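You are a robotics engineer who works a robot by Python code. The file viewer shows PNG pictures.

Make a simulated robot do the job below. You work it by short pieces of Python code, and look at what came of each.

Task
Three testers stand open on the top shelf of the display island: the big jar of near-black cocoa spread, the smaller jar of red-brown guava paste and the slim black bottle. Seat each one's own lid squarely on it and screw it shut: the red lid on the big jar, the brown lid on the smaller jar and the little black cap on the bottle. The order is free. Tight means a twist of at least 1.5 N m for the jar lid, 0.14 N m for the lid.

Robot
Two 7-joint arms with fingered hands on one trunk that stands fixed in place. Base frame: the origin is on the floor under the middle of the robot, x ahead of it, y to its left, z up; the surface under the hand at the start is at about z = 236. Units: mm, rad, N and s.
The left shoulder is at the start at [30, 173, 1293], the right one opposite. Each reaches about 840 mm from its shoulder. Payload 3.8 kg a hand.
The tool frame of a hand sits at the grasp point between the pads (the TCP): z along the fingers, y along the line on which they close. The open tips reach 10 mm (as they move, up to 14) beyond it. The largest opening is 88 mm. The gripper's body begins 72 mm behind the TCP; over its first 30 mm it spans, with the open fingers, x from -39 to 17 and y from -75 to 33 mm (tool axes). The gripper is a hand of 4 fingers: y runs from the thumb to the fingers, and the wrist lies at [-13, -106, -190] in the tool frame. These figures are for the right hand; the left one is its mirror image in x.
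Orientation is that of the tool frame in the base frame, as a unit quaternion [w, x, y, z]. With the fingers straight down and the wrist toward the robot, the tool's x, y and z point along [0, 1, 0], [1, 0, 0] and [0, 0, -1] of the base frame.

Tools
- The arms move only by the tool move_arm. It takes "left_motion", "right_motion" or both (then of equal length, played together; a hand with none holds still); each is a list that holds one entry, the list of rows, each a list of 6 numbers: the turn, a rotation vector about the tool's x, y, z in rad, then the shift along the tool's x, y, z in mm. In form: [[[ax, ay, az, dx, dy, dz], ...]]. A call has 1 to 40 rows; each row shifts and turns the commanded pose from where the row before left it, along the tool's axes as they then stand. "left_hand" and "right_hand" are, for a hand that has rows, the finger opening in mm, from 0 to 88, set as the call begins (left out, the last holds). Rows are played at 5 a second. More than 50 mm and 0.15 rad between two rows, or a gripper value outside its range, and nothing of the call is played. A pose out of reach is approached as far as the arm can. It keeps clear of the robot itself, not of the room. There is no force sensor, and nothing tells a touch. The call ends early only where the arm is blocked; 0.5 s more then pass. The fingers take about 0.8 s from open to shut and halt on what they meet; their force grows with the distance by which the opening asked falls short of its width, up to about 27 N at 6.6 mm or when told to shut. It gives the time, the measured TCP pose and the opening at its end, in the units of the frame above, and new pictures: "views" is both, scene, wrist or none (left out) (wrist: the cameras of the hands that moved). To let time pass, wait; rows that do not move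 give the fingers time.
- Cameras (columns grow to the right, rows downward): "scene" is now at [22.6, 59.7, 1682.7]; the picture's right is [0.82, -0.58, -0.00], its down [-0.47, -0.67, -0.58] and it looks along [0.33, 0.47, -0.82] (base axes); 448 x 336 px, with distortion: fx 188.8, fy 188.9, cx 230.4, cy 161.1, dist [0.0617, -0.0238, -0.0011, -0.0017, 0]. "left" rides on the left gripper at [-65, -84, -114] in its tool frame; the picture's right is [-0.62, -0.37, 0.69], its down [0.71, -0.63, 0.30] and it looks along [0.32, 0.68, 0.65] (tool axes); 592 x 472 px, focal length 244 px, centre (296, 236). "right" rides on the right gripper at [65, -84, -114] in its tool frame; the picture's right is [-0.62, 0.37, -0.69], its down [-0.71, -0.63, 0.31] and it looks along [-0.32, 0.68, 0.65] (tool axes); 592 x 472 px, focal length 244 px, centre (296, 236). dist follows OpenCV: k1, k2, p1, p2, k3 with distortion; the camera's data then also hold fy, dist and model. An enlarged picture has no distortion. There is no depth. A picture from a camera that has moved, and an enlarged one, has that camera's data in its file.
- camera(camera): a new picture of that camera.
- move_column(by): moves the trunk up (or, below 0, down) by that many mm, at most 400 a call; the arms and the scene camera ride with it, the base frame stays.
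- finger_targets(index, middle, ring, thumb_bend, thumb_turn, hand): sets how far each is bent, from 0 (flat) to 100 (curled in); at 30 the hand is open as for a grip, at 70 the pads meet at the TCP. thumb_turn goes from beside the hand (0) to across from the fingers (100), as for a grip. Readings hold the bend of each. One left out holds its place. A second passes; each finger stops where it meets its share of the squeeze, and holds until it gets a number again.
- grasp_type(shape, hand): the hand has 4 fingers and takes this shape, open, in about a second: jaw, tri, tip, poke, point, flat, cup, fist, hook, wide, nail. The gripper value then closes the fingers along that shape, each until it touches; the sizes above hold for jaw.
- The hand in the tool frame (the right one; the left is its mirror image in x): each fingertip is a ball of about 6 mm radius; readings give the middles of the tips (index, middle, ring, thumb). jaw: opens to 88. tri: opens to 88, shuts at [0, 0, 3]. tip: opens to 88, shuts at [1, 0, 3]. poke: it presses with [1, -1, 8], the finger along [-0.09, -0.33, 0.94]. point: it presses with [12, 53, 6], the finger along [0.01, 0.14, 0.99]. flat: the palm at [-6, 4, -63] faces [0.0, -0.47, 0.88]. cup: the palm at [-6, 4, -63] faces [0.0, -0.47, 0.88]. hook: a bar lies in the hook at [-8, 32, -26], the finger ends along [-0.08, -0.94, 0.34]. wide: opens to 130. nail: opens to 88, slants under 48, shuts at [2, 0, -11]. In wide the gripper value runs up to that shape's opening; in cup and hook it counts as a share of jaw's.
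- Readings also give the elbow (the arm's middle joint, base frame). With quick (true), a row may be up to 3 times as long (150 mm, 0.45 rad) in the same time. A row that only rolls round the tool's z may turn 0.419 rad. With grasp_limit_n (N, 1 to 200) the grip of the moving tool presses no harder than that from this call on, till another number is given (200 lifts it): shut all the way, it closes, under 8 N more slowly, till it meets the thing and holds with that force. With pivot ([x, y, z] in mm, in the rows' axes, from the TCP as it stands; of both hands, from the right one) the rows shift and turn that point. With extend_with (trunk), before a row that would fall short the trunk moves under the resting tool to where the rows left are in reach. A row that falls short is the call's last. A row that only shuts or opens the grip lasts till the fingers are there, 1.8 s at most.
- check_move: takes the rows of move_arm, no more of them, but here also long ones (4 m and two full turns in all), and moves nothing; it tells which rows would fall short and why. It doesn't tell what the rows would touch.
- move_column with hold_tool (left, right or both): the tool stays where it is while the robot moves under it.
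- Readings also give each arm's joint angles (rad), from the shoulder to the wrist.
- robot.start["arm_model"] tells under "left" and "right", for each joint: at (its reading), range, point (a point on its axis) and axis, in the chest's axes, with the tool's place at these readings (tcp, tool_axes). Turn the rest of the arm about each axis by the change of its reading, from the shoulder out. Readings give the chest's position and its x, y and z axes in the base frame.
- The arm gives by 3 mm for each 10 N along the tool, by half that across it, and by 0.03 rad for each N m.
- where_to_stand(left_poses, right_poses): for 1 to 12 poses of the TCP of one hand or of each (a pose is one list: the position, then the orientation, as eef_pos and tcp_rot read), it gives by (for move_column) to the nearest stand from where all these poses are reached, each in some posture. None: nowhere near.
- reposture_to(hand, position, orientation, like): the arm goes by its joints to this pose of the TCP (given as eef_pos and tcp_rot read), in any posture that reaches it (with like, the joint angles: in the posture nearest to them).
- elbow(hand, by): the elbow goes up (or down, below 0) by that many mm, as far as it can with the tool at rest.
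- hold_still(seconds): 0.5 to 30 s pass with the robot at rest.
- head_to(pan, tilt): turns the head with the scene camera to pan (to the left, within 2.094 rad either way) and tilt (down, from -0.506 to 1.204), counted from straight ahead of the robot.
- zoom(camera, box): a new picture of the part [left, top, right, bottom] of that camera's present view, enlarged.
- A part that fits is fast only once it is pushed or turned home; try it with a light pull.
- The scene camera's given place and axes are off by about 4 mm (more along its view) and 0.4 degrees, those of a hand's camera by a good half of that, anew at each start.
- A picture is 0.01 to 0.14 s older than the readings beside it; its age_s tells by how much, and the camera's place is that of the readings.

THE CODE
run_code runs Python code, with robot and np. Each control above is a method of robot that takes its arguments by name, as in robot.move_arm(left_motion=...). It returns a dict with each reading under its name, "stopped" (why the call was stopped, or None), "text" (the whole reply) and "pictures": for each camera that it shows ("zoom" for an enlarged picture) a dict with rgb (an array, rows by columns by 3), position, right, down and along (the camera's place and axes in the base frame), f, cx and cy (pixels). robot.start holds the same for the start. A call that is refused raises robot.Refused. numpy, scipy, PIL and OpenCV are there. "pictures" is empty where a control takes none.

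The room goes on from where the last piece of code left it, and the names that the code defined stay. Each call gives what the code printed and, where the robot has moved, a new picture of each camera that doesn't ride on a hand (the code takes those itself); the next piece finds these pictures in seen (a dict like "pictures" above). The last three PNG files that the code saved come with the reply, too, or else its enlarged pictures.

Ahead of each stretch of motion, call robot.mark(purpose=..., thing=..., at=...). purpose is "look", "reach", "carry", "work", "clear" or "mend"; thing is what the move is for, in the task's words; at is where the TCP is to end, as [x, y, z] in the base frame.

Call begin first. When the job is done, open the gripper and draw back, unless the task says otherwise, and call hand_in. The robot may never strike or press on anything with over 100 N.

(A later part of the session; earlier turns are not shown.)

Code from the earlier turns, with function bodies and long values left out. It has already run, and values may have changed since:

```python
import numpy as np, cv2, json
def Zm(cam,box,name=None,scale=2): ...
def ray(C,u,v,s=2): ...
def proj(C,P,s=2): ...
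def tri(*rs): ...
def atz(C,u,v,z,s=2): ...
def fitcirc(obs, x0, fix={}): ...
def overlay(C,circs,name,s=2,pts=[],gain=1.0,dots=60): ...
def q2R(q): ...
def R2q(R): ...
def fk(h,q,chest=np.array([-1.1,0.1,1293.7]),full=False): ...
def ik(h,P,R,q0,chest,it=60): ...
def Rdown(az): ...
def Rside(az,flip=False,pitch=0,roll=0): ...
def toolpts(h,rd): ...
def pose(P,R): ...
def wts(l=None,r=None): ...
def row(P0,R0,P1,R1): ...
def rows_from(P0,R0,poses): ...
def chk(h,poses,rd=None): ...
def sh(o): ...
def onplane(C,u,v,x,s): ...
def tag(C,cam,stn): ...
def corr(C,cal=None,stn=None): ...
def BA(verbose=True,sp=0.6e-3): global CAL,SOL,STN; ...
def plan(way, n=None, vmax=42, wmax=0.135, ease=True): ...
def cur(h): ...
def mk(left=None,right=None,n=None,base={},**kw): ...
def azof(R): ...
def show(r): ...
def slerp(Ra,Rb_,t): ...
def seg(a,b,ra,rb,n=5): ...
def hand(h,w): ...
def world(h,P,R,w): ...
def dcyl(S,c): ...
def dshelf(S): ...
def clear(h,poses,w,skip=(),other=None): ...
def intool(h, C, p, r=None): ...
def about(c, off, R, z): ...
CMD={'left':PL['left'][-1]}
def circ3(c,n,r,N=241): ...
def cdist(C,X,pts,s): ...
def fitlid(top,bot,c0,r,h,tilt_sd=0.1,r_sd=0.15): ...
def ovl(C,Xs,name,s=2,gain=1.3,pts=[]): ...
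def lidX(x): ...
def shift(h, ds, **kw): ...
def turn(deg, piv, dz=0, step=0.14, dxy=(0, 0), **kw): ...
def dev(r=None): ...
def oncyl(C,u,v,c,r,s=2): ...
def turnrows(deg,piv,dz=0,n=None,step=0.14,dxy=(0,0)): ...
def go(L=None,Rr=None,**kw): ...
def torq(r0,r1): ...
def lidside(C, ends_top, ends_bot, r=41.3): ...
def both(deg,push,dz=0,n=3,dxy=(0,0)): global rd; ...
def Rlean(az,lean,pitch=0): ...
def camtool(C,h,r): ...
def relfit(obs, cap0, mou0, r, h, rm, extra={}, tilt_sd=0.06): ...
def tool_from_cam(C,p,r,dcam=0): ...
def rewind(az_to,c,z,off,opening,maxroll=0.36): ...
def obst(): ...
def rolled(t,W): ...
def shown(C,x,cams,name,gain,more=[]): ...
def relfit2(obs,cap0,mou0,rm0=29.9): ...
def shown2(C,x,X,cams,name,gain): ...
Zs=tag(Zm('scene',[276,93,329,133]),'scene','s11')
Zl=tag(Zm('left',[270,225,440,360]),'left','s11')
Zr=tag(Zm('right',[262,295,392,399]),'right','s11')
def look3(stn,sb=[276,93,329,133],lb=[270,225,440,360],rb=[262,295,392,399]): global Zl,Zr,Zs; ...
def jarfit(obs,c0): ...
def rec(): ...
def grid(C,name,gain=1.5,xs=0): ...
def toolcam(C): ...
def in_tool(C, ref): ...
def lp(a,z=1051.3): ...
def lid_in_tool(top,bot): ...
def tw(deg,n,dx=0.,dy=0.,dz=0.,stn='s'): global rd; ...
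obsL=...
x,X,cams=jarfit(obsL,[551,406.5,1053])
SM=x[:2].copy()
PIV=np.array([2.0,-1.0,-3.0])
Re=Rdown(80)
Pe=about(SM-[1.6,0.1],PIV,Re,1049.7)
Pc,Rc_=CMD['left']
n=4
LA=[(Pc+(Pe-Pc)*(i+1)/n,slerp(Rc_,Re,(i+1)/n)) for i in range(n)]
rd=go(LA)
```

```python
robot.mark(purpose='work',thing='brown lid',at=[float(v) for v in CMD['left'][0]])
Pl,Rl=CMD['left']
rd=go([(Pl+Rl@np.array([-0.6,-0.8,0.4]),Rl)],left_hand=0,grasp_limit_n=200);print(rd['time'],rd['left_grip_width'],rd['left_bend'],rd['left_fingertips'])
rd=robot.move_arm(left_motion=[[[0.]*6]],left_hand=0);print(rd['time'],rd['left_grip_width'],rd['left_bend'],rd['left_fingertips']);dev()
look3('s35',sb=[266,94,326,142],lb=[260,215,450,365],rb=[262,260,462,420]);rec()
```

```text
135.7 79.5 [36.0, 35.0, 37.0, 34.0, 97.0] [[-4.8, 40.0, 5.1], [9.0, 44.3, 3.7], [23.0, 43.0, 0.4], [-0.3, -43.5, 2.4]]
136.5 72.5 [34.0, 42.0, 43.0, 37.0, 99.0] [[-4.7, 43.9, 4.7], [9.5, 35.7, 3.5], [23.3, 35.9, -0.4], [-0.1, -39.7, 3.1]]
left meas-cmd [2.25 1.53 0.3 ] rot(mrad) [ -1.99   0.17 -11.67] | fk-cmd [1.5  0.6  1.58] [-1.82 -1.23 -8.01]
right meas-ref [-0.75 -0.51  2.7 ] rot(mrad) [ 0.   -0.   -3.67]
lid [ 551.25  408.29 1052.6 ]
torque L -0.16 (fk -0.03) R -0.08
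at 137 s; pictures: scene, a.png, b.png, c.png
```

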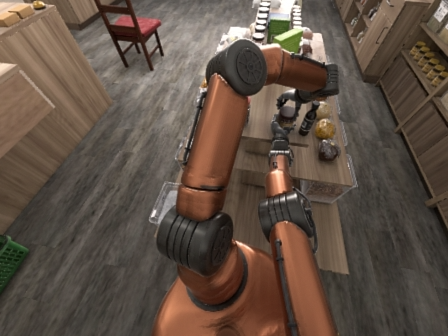

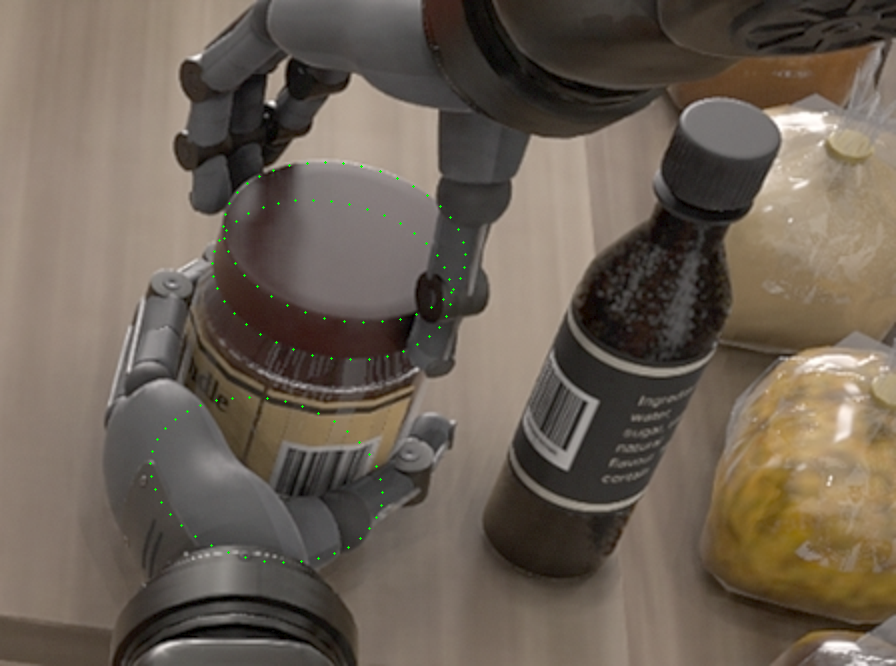

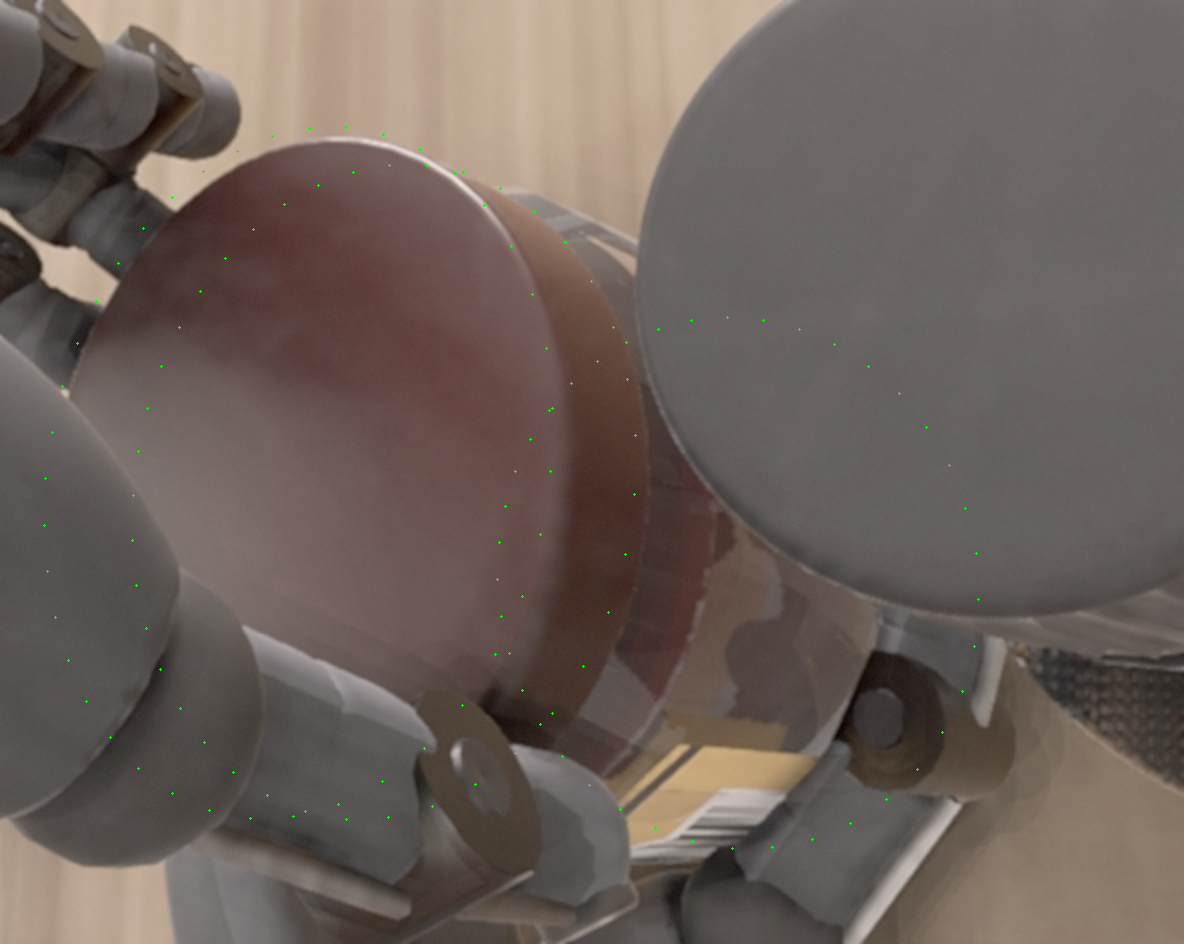

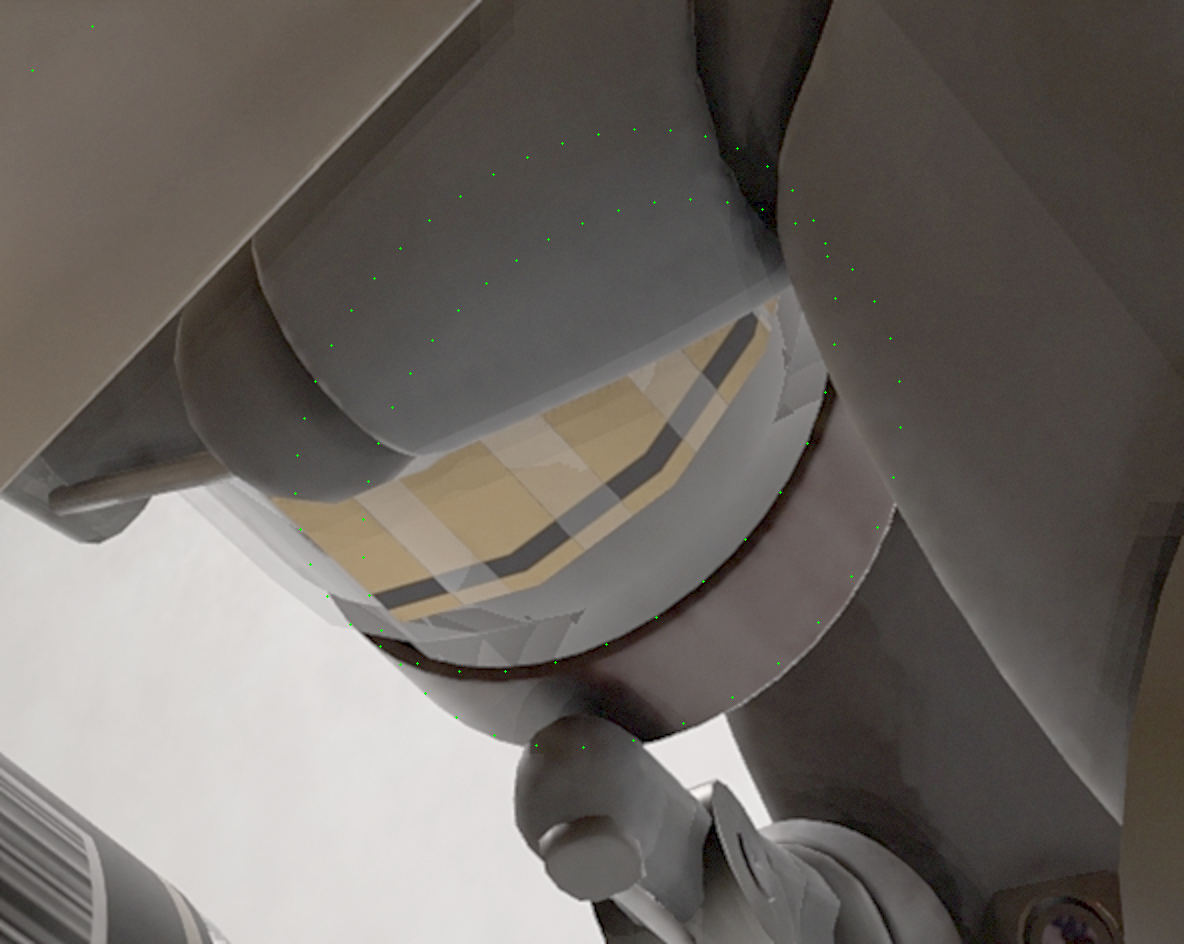

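```python
rd=robot.finger_targets(index=70,middle=70,ring=70,thumb_bend=70,thumb_turn=96,hand='left')
show(rd);dev();print(rd['left_fingertips'],rd['right_fingertips'],rd['left_shape'])
look3('s36',sb=[266,94,326,142],lb=[260,215,450,365],rb=[262,260,462,420]);rec()
```

```text
t 137.5 stopped None chest [-0.4, -0.0, 1162.4]
left [ 553.1  408.9 1049.8] yaz 79.2 z [0.0, 0.004, -1.0] w 64.2 bend [36.0, 43.0, 50.0, 43.0, 97.0] q [0.524, 0.709, 0.517, 1.436, -1.443, 1.26, 1.866] elb [240.4, 346.7, 1340.2]
right [568.7 407.1 988.5] yaz 98.0 z [0.99, 0.14, 0.0] w 59.9 bend [38.0, 45.0, 44.0, 42.0, 100.0] q [-1.047, 1.827, -0.675, 0.764, 0.384, -0.62, -1.374] elb [201.1, 102.3, 1149.3]
left meas-cmd [1.95 1.53 0.5 ] rot(mrad) [  3.98  -0.35 -13.66] | fk-cmd [0.97 0.29 0.86] [  3.83   1.13 -15.52]
right meas-ref [-0.85 -0.51  2.1 ] rot(mrad) [1.41 0.1  0.57]
[[-5.0, 40.3, 4.4], [9.5, 35.2, 5.1], [28.8, 25.1, 4.2], [-4.1, -40.0, 1.8]] [[3.5, 41.1, 3.2], [-9.6, 32.9, 4.0], [-22.9, 34.9, 1.4], [-1.0, -33.1, 3.3]] fingers
lid [ 550.95  408.28 1052.8 ]
torque L -0.22 (fk -0.28) R -0.22
at 138 s; pictures: scene, a.png, b.png, c.png
```

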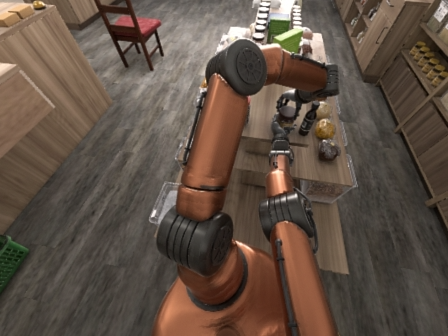

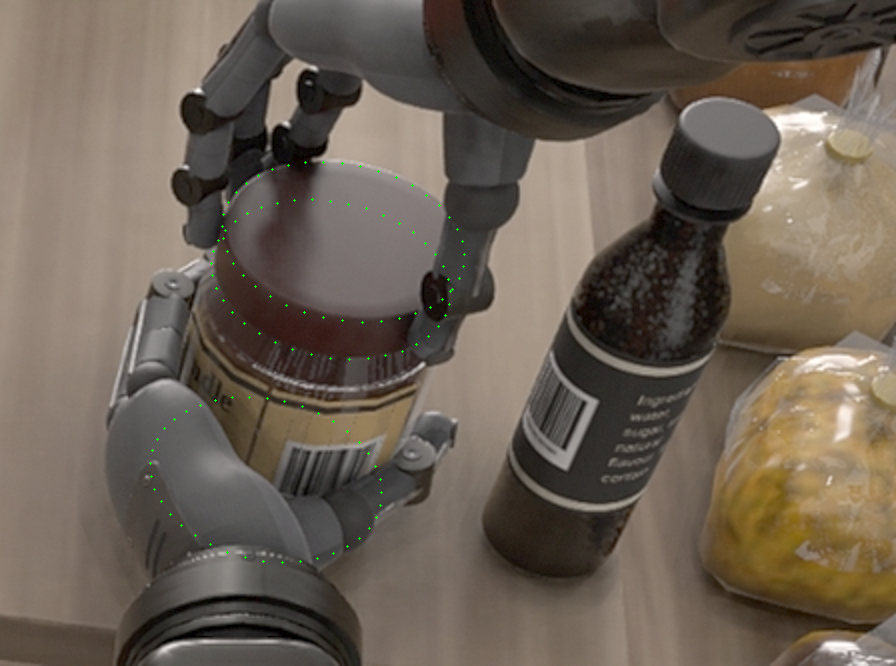

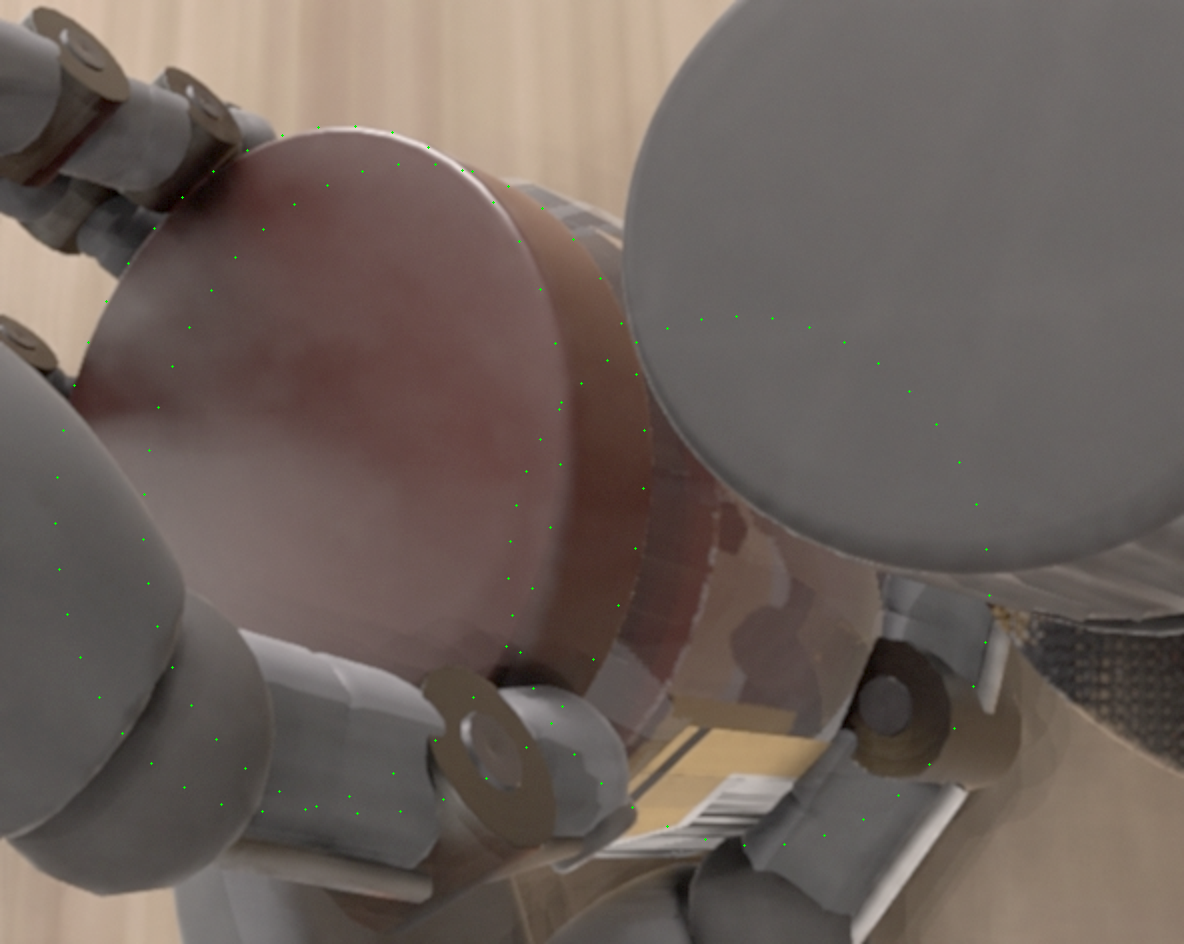

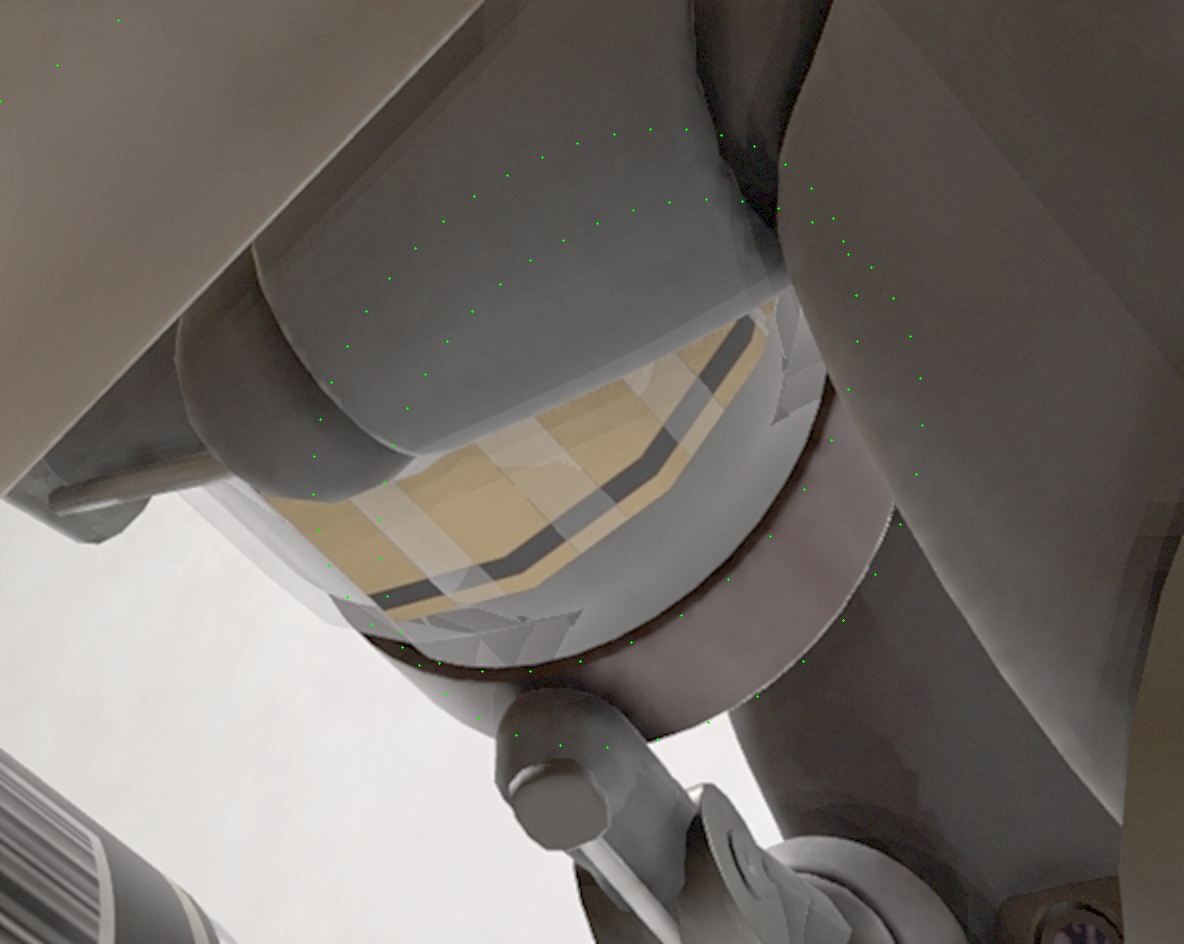

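```python
tw(20,9,dx=1.0,stn='s37')
```

```text
t 139.8 stopped None chest [0.2, -0.0, 1163.3]
left [ 550.4  405.9 1050. ] yaz 60.3 z [0.003, -0.003, -1.0] w 67.1 bend [34.0, 42.0, 51.0, 44.0, 95.0] q [0.639, 0.625, 0.574, 1.588, -1.517, 1.025, 1.67] elb [215.8, 364.8, 1355.1]
right [569.8 405.4 989.5] yaz 97.0 z [0.993, 0.121, 0.002] w 59.9 bend [38.0, 45.0, 44.0, 42.0, 100.0] q [-1.052, 1.831, -0.674, 0.757, 0.429, -0.614, -1.407] elb [196.9, 105.0, 1146.7]
["left joints allow a turn about the tool's z of: [2.443, -1.396]"]
left meas-cmd [ 0.15 -0.88  0.7 ] rot(mrad) [-2.97 -3.35  6.  ] | fk-cmd [-0.38  0.55  0.66] [-0.57 -3.69  8.14]
right meas-ref [ 0.25 -2.21  3.1 ] rot(mrad) [  2.92  -1.21 -17.88]
[[-4.7, 44.2, 4.4], [11.0, 35.6, 5.6], [29.0, 23.4, 4.6], [-7.9, -37.1, 1.2]] [[4.3, 41.6, 2.8], [-9.6, 32.9, 4.0], [-22.9, 34.9, 1.4], [-1.0, -33.1, 3.3]]
lid [ 548.16  406.03 1052.99]
torque L 0.43 (fk 0.50) R 0.40
left offset in tool [ 0.28 -1.63 -0.5 ] [ 1.22  0.16 -0.67]
at 140 s; pictures: scene, a.png, b.png, c.png
```

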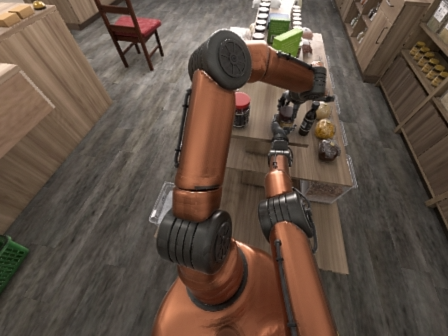

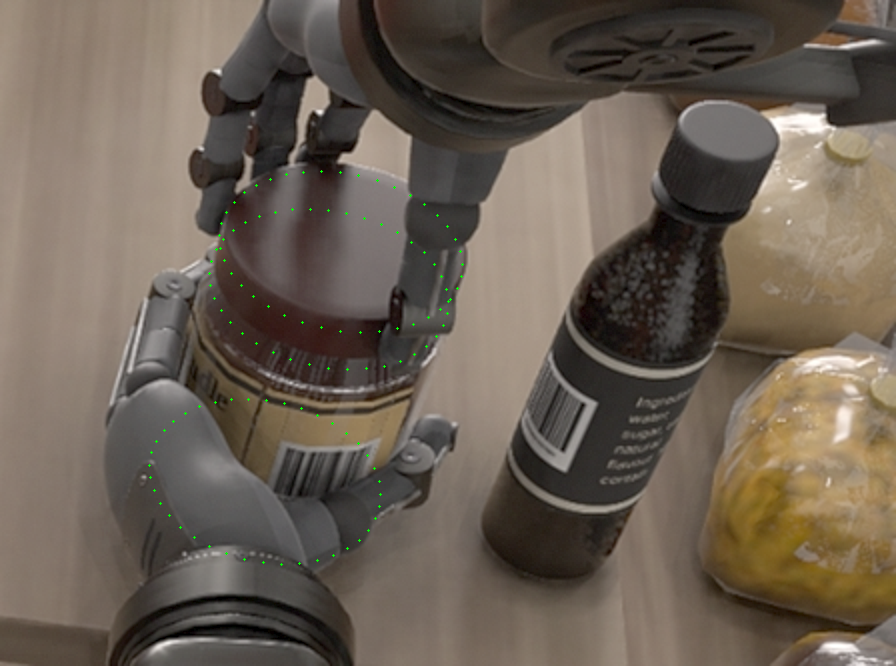

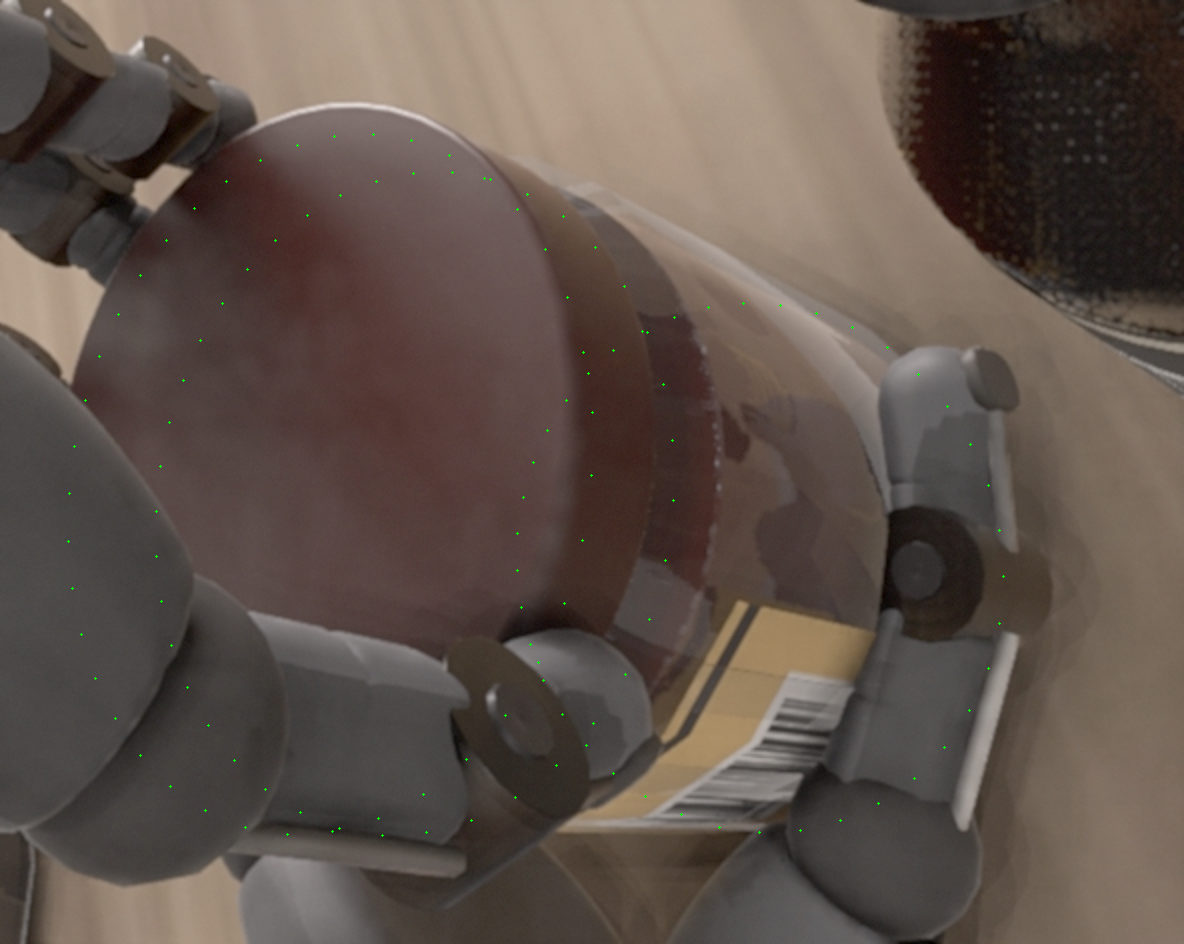

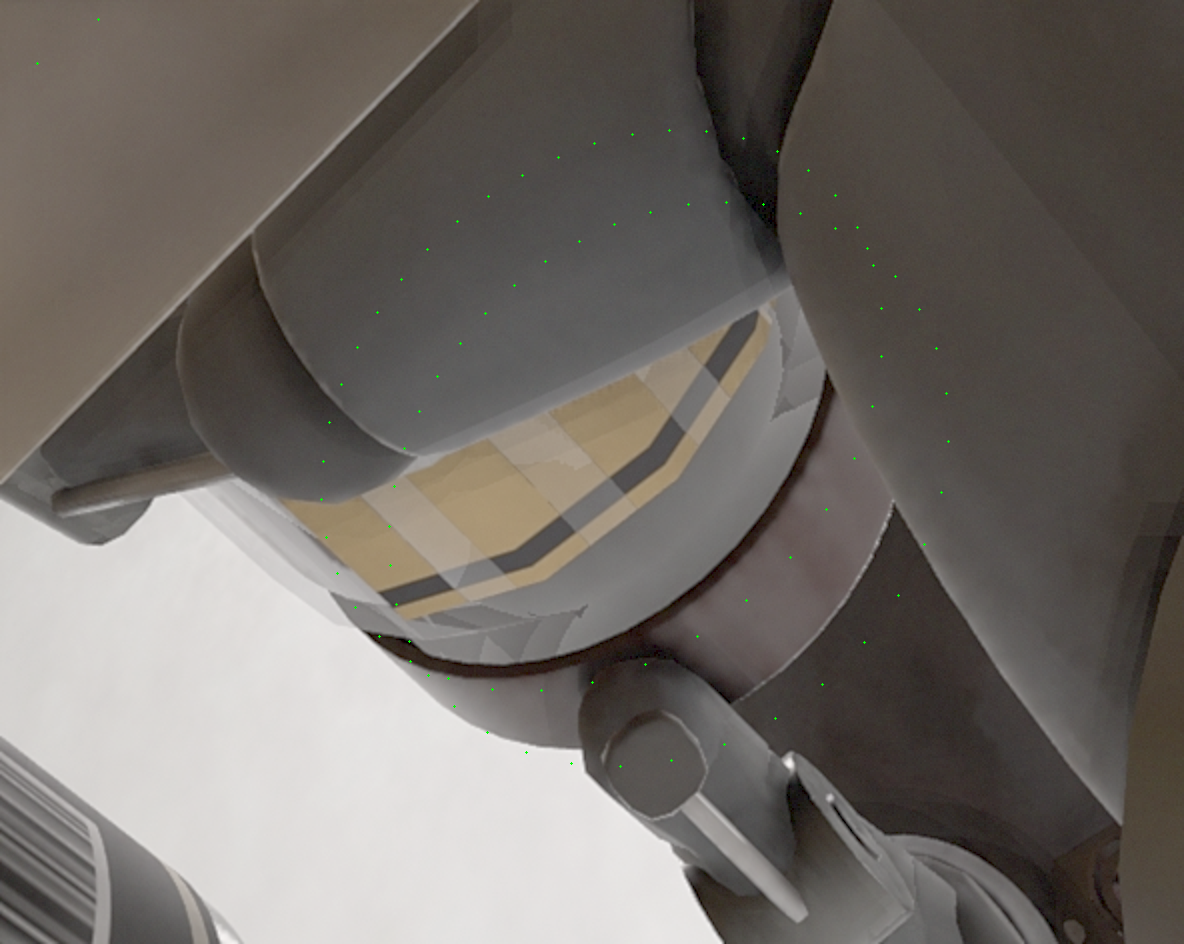

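```python
rd=robot.move_arm(left_motion=[[[0.]*6]],left_hand=0,grasp_limit_n=200);print(rd['time'],rd['left_grip_width'],rd['left_bend'],rd['left_fingertips'],rd['left_shape']);dev()
look3('s38',sb=[266,94,326,142],lb=[230,195,450,370],rb=[262,260,462,420]);rec()
```

```text
140.4 64.4 [39.0, 42.0, 56.0, 41.0, 96.0] [[-5.2, 40.3, 3.0], [10.2, 36.3, 2.9], [27.0, 19.0, 4.0], [-5.0, -42.0, 2.5]] wide
left meas-cmd [-2.05  2.52  0.5 ] rot(mrad) [-0.52 -1.93 -0.31] | fk-cmd [-1.33  2.36  0.28] [-0.93 -1.76  0.56]
right meas-ref [ 1.95 -1.21  2.  ] rot(mrad) [  2.92  -1.21 -12.23]
lid [ 545.96  409.44 1052.8 ]
torque L 0.22 (fk 0.25) R 0.21
at 140 s; pictures: scene, a.png, b.png, c.png
```

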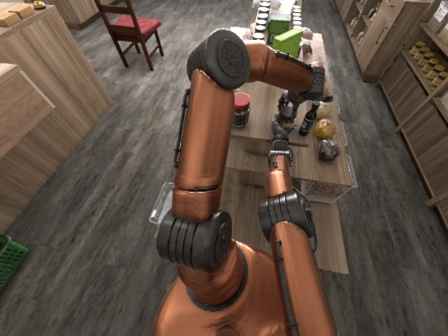

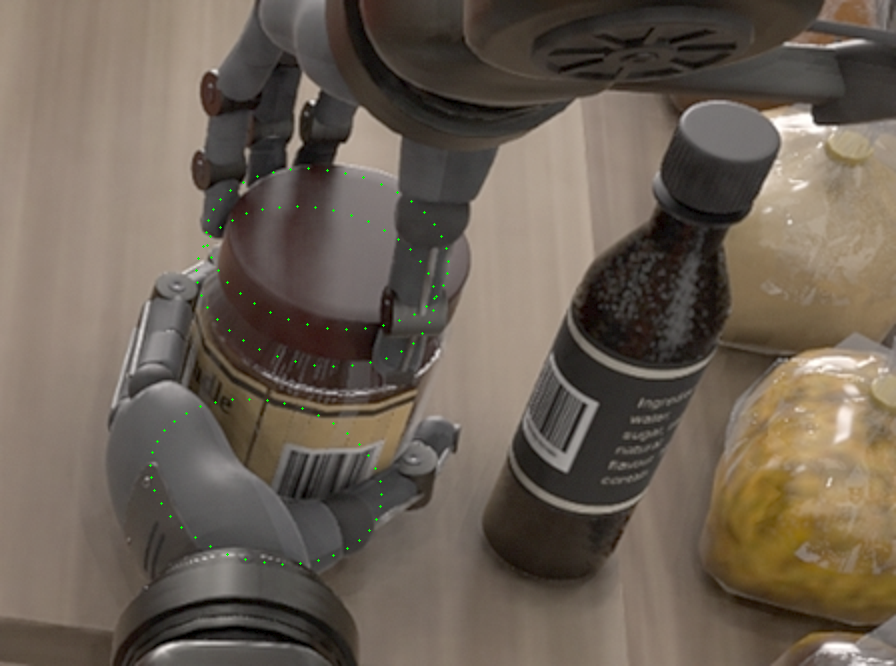

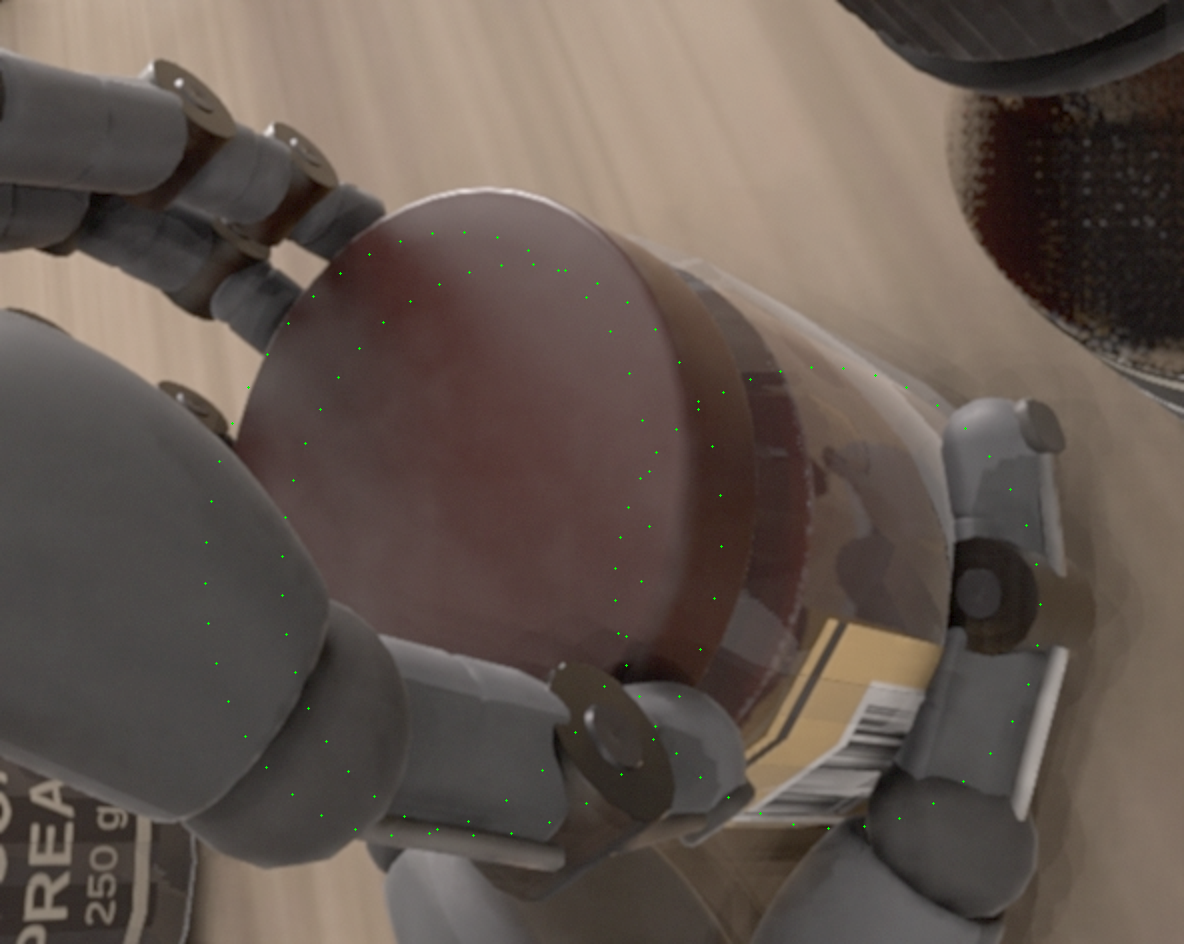

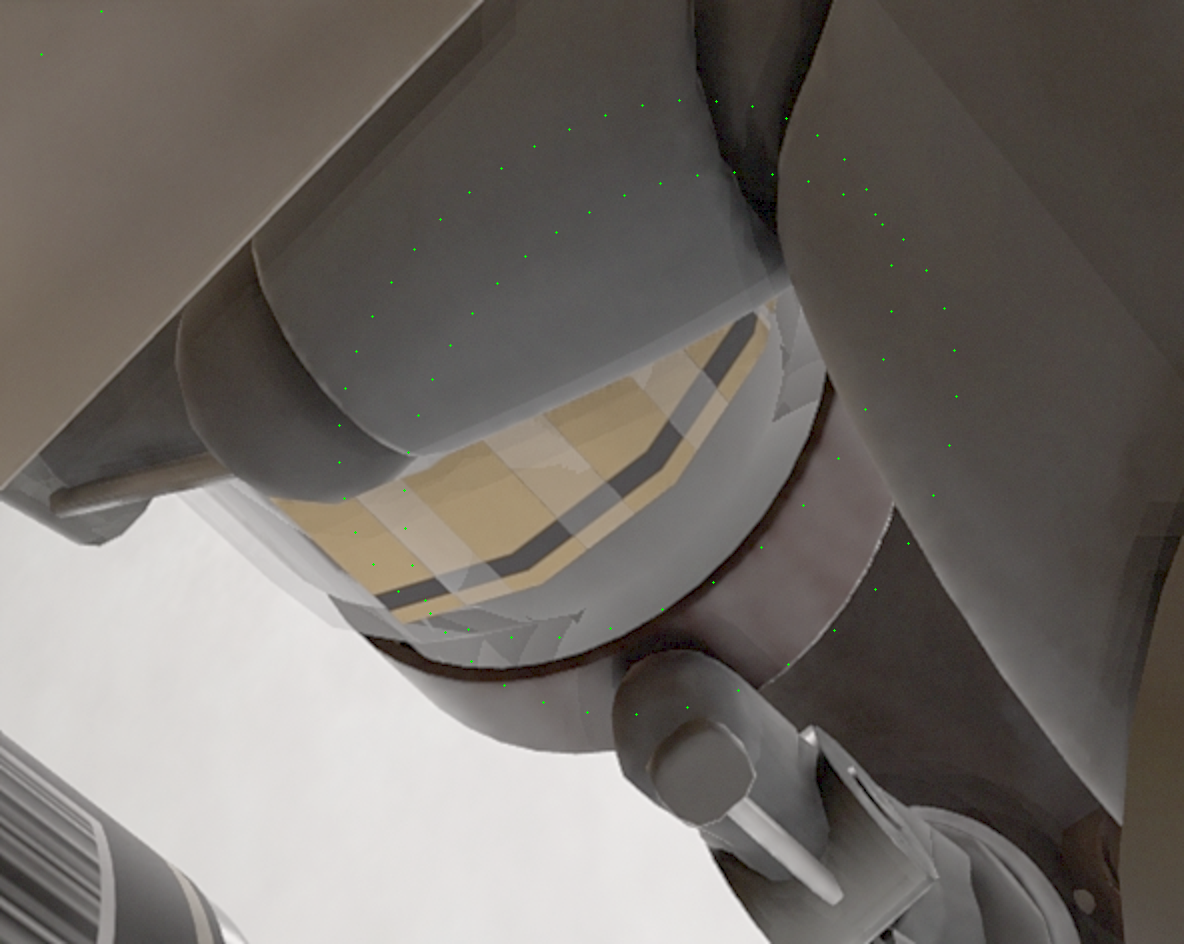

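```python
robot.mark(purpose='mend',thing='brown lid',at=[float(v) for v in CMD['left'][0]])
Pl,Rl=CMD['left']
rd=go([(Pl,Rl),(Pl+Rl@np.array([-1.3,0.2,0]),Rl),(Pl+Rl@np.array([-2.6,0.5,0]),Rl)],left_hand=86);print(rd['time'],rd['left_grip_width'],rd['left_bend'],rd['left_fingertips']);dev()
PIV=np.array([2.5,-1.0,-3.0])
look3('s39',sb=[266,94,326,142],lb=[260,215,450,365],rb=[262,260,462,420])
```

```text
141.9 89.4 [32.0, 31.0, 31.0, 30.0, 98.0] [[-4.7, 48.3, 2.1], [9.1, 48.9, 3.3], [23.0, 49.1, -0.4], [-0.4, -50.2, 1.1]]
left meas-cmd [1.05 1.39 1.1 ] rot(mrad) [-4.   -7.21 -8.55] | fk-cmd [ 1.08 -1.3   0.48] [ -4.47  -3.44 -10.46]
right meas-ref [ 1.95 -1.01  1.9 ] rot(mrad) [ 2.72  1.61 -3.76]
lid [ 551.12  407.72 1053.38]
at 142 s; pictures: scene, a.png, b.png, c.png
```

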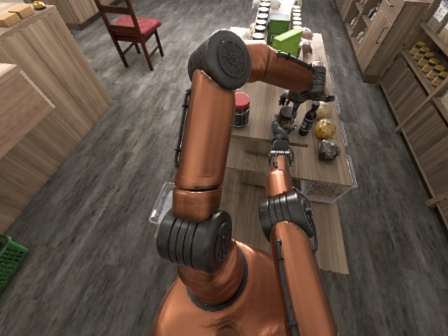

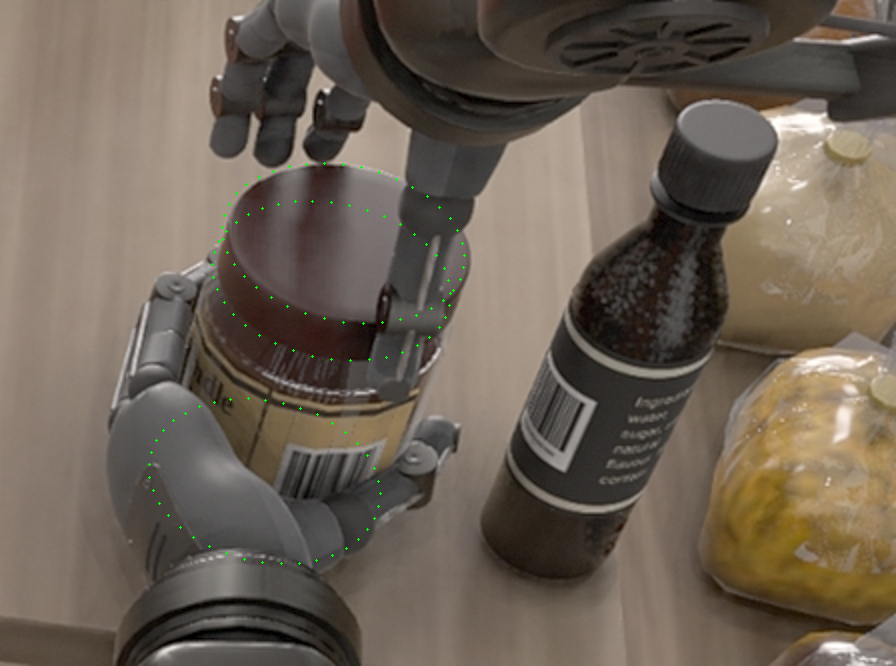

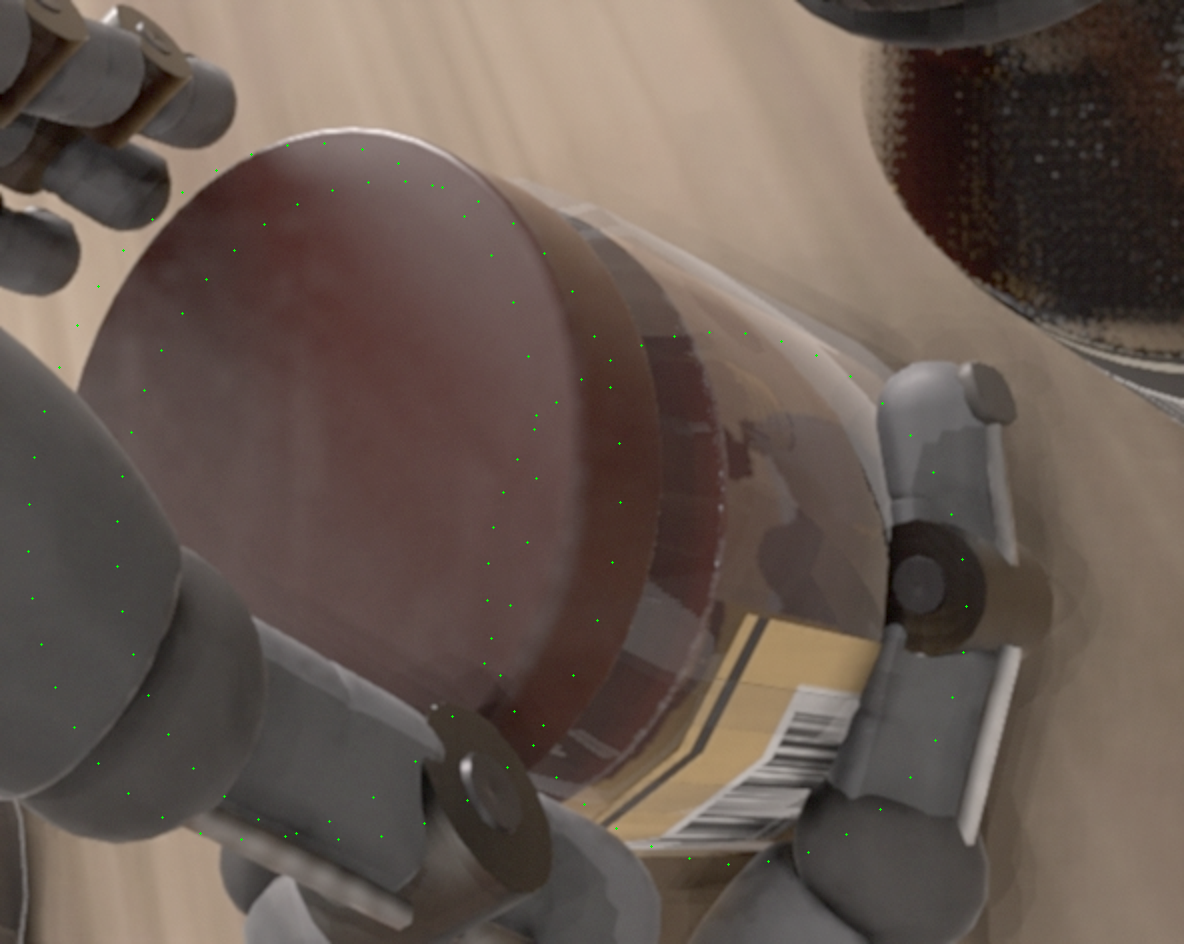

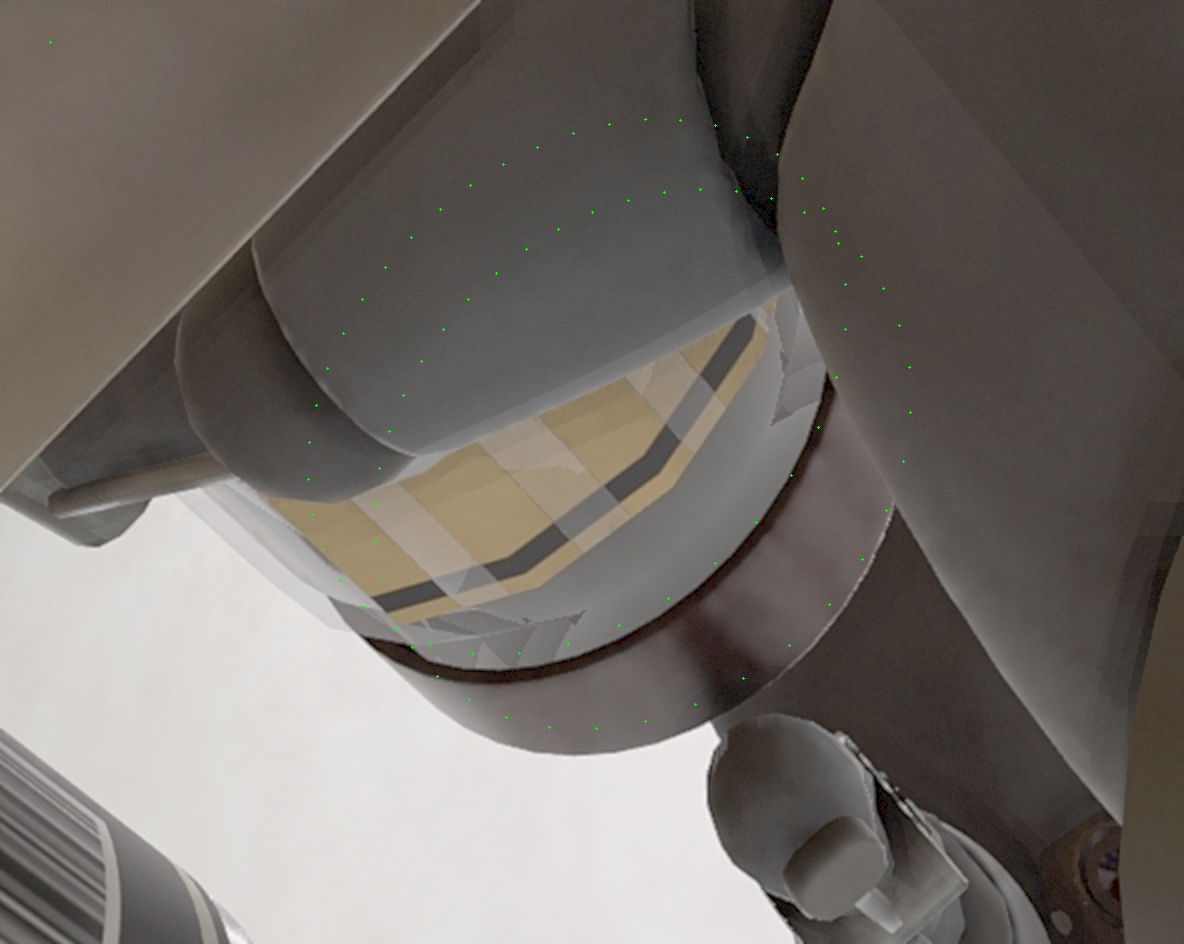

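```python
Pl,Rl=CMD['left']
robot.mark(purpose='work',thing='brown lid',at=[float(v) for v in Pl])
rd=go([(Pl+Rl@np.array([-1.8,0.6,0.3]),Rl)],left_hand=66,grasp_limit_n=200);print(rd['time'],rd['left_grip_width'],rd['left_bend'],rd['left_fingertips'])
rd=robot.move_arm(left_motion=[[[0.]*6]],left_hand=0);print(rd['time'],rd['left_grip_width'],rd['left_bend'],rd['left_fingertips']);dev()
PIV=np.array([3.0,-1.0,-3.0])
look3('s40',sb=[266,94,326,142],lb=[260,215,450,365],rb=[262,260,462,420]);rec()
```

```text
142.5 70.0 [39.0, 38.0, 39.0, 40.0, 98.0] [[-4.9, 39.7, 3.3], [8.8, 41.9, 3.8], [23.2, 40.3, 0.7], [-0.4, -41.9, 1.7]]
143.2 69.3 [41.0, 40.0, 43.0, 37.0, 99.0] [[-5.0, 36.9, 4.2], [9.4, 37.6, 2.9], [22.7, 36.4, -0.1], [1.6, -36.1, 3.2]]
left meas-cmd [-0.11 -2.13  1.  ] rot(mrad) [ -7.35  -4.24 -12.94] | fk-cmd [ 0.21 -2.25  0.69] [ -7.91  -3.55 -10.16]
right meas-ref [ 0.75 -1.01  3.4 ] rot(mrad) [-1.11 -4.33 -2.35]
lid [ 551.4   404.1  1052.98]
torque L -0.20 (fk -0.11) R -0.12
at 143 s; pictures: scene, a.png, b.png, c.png
```

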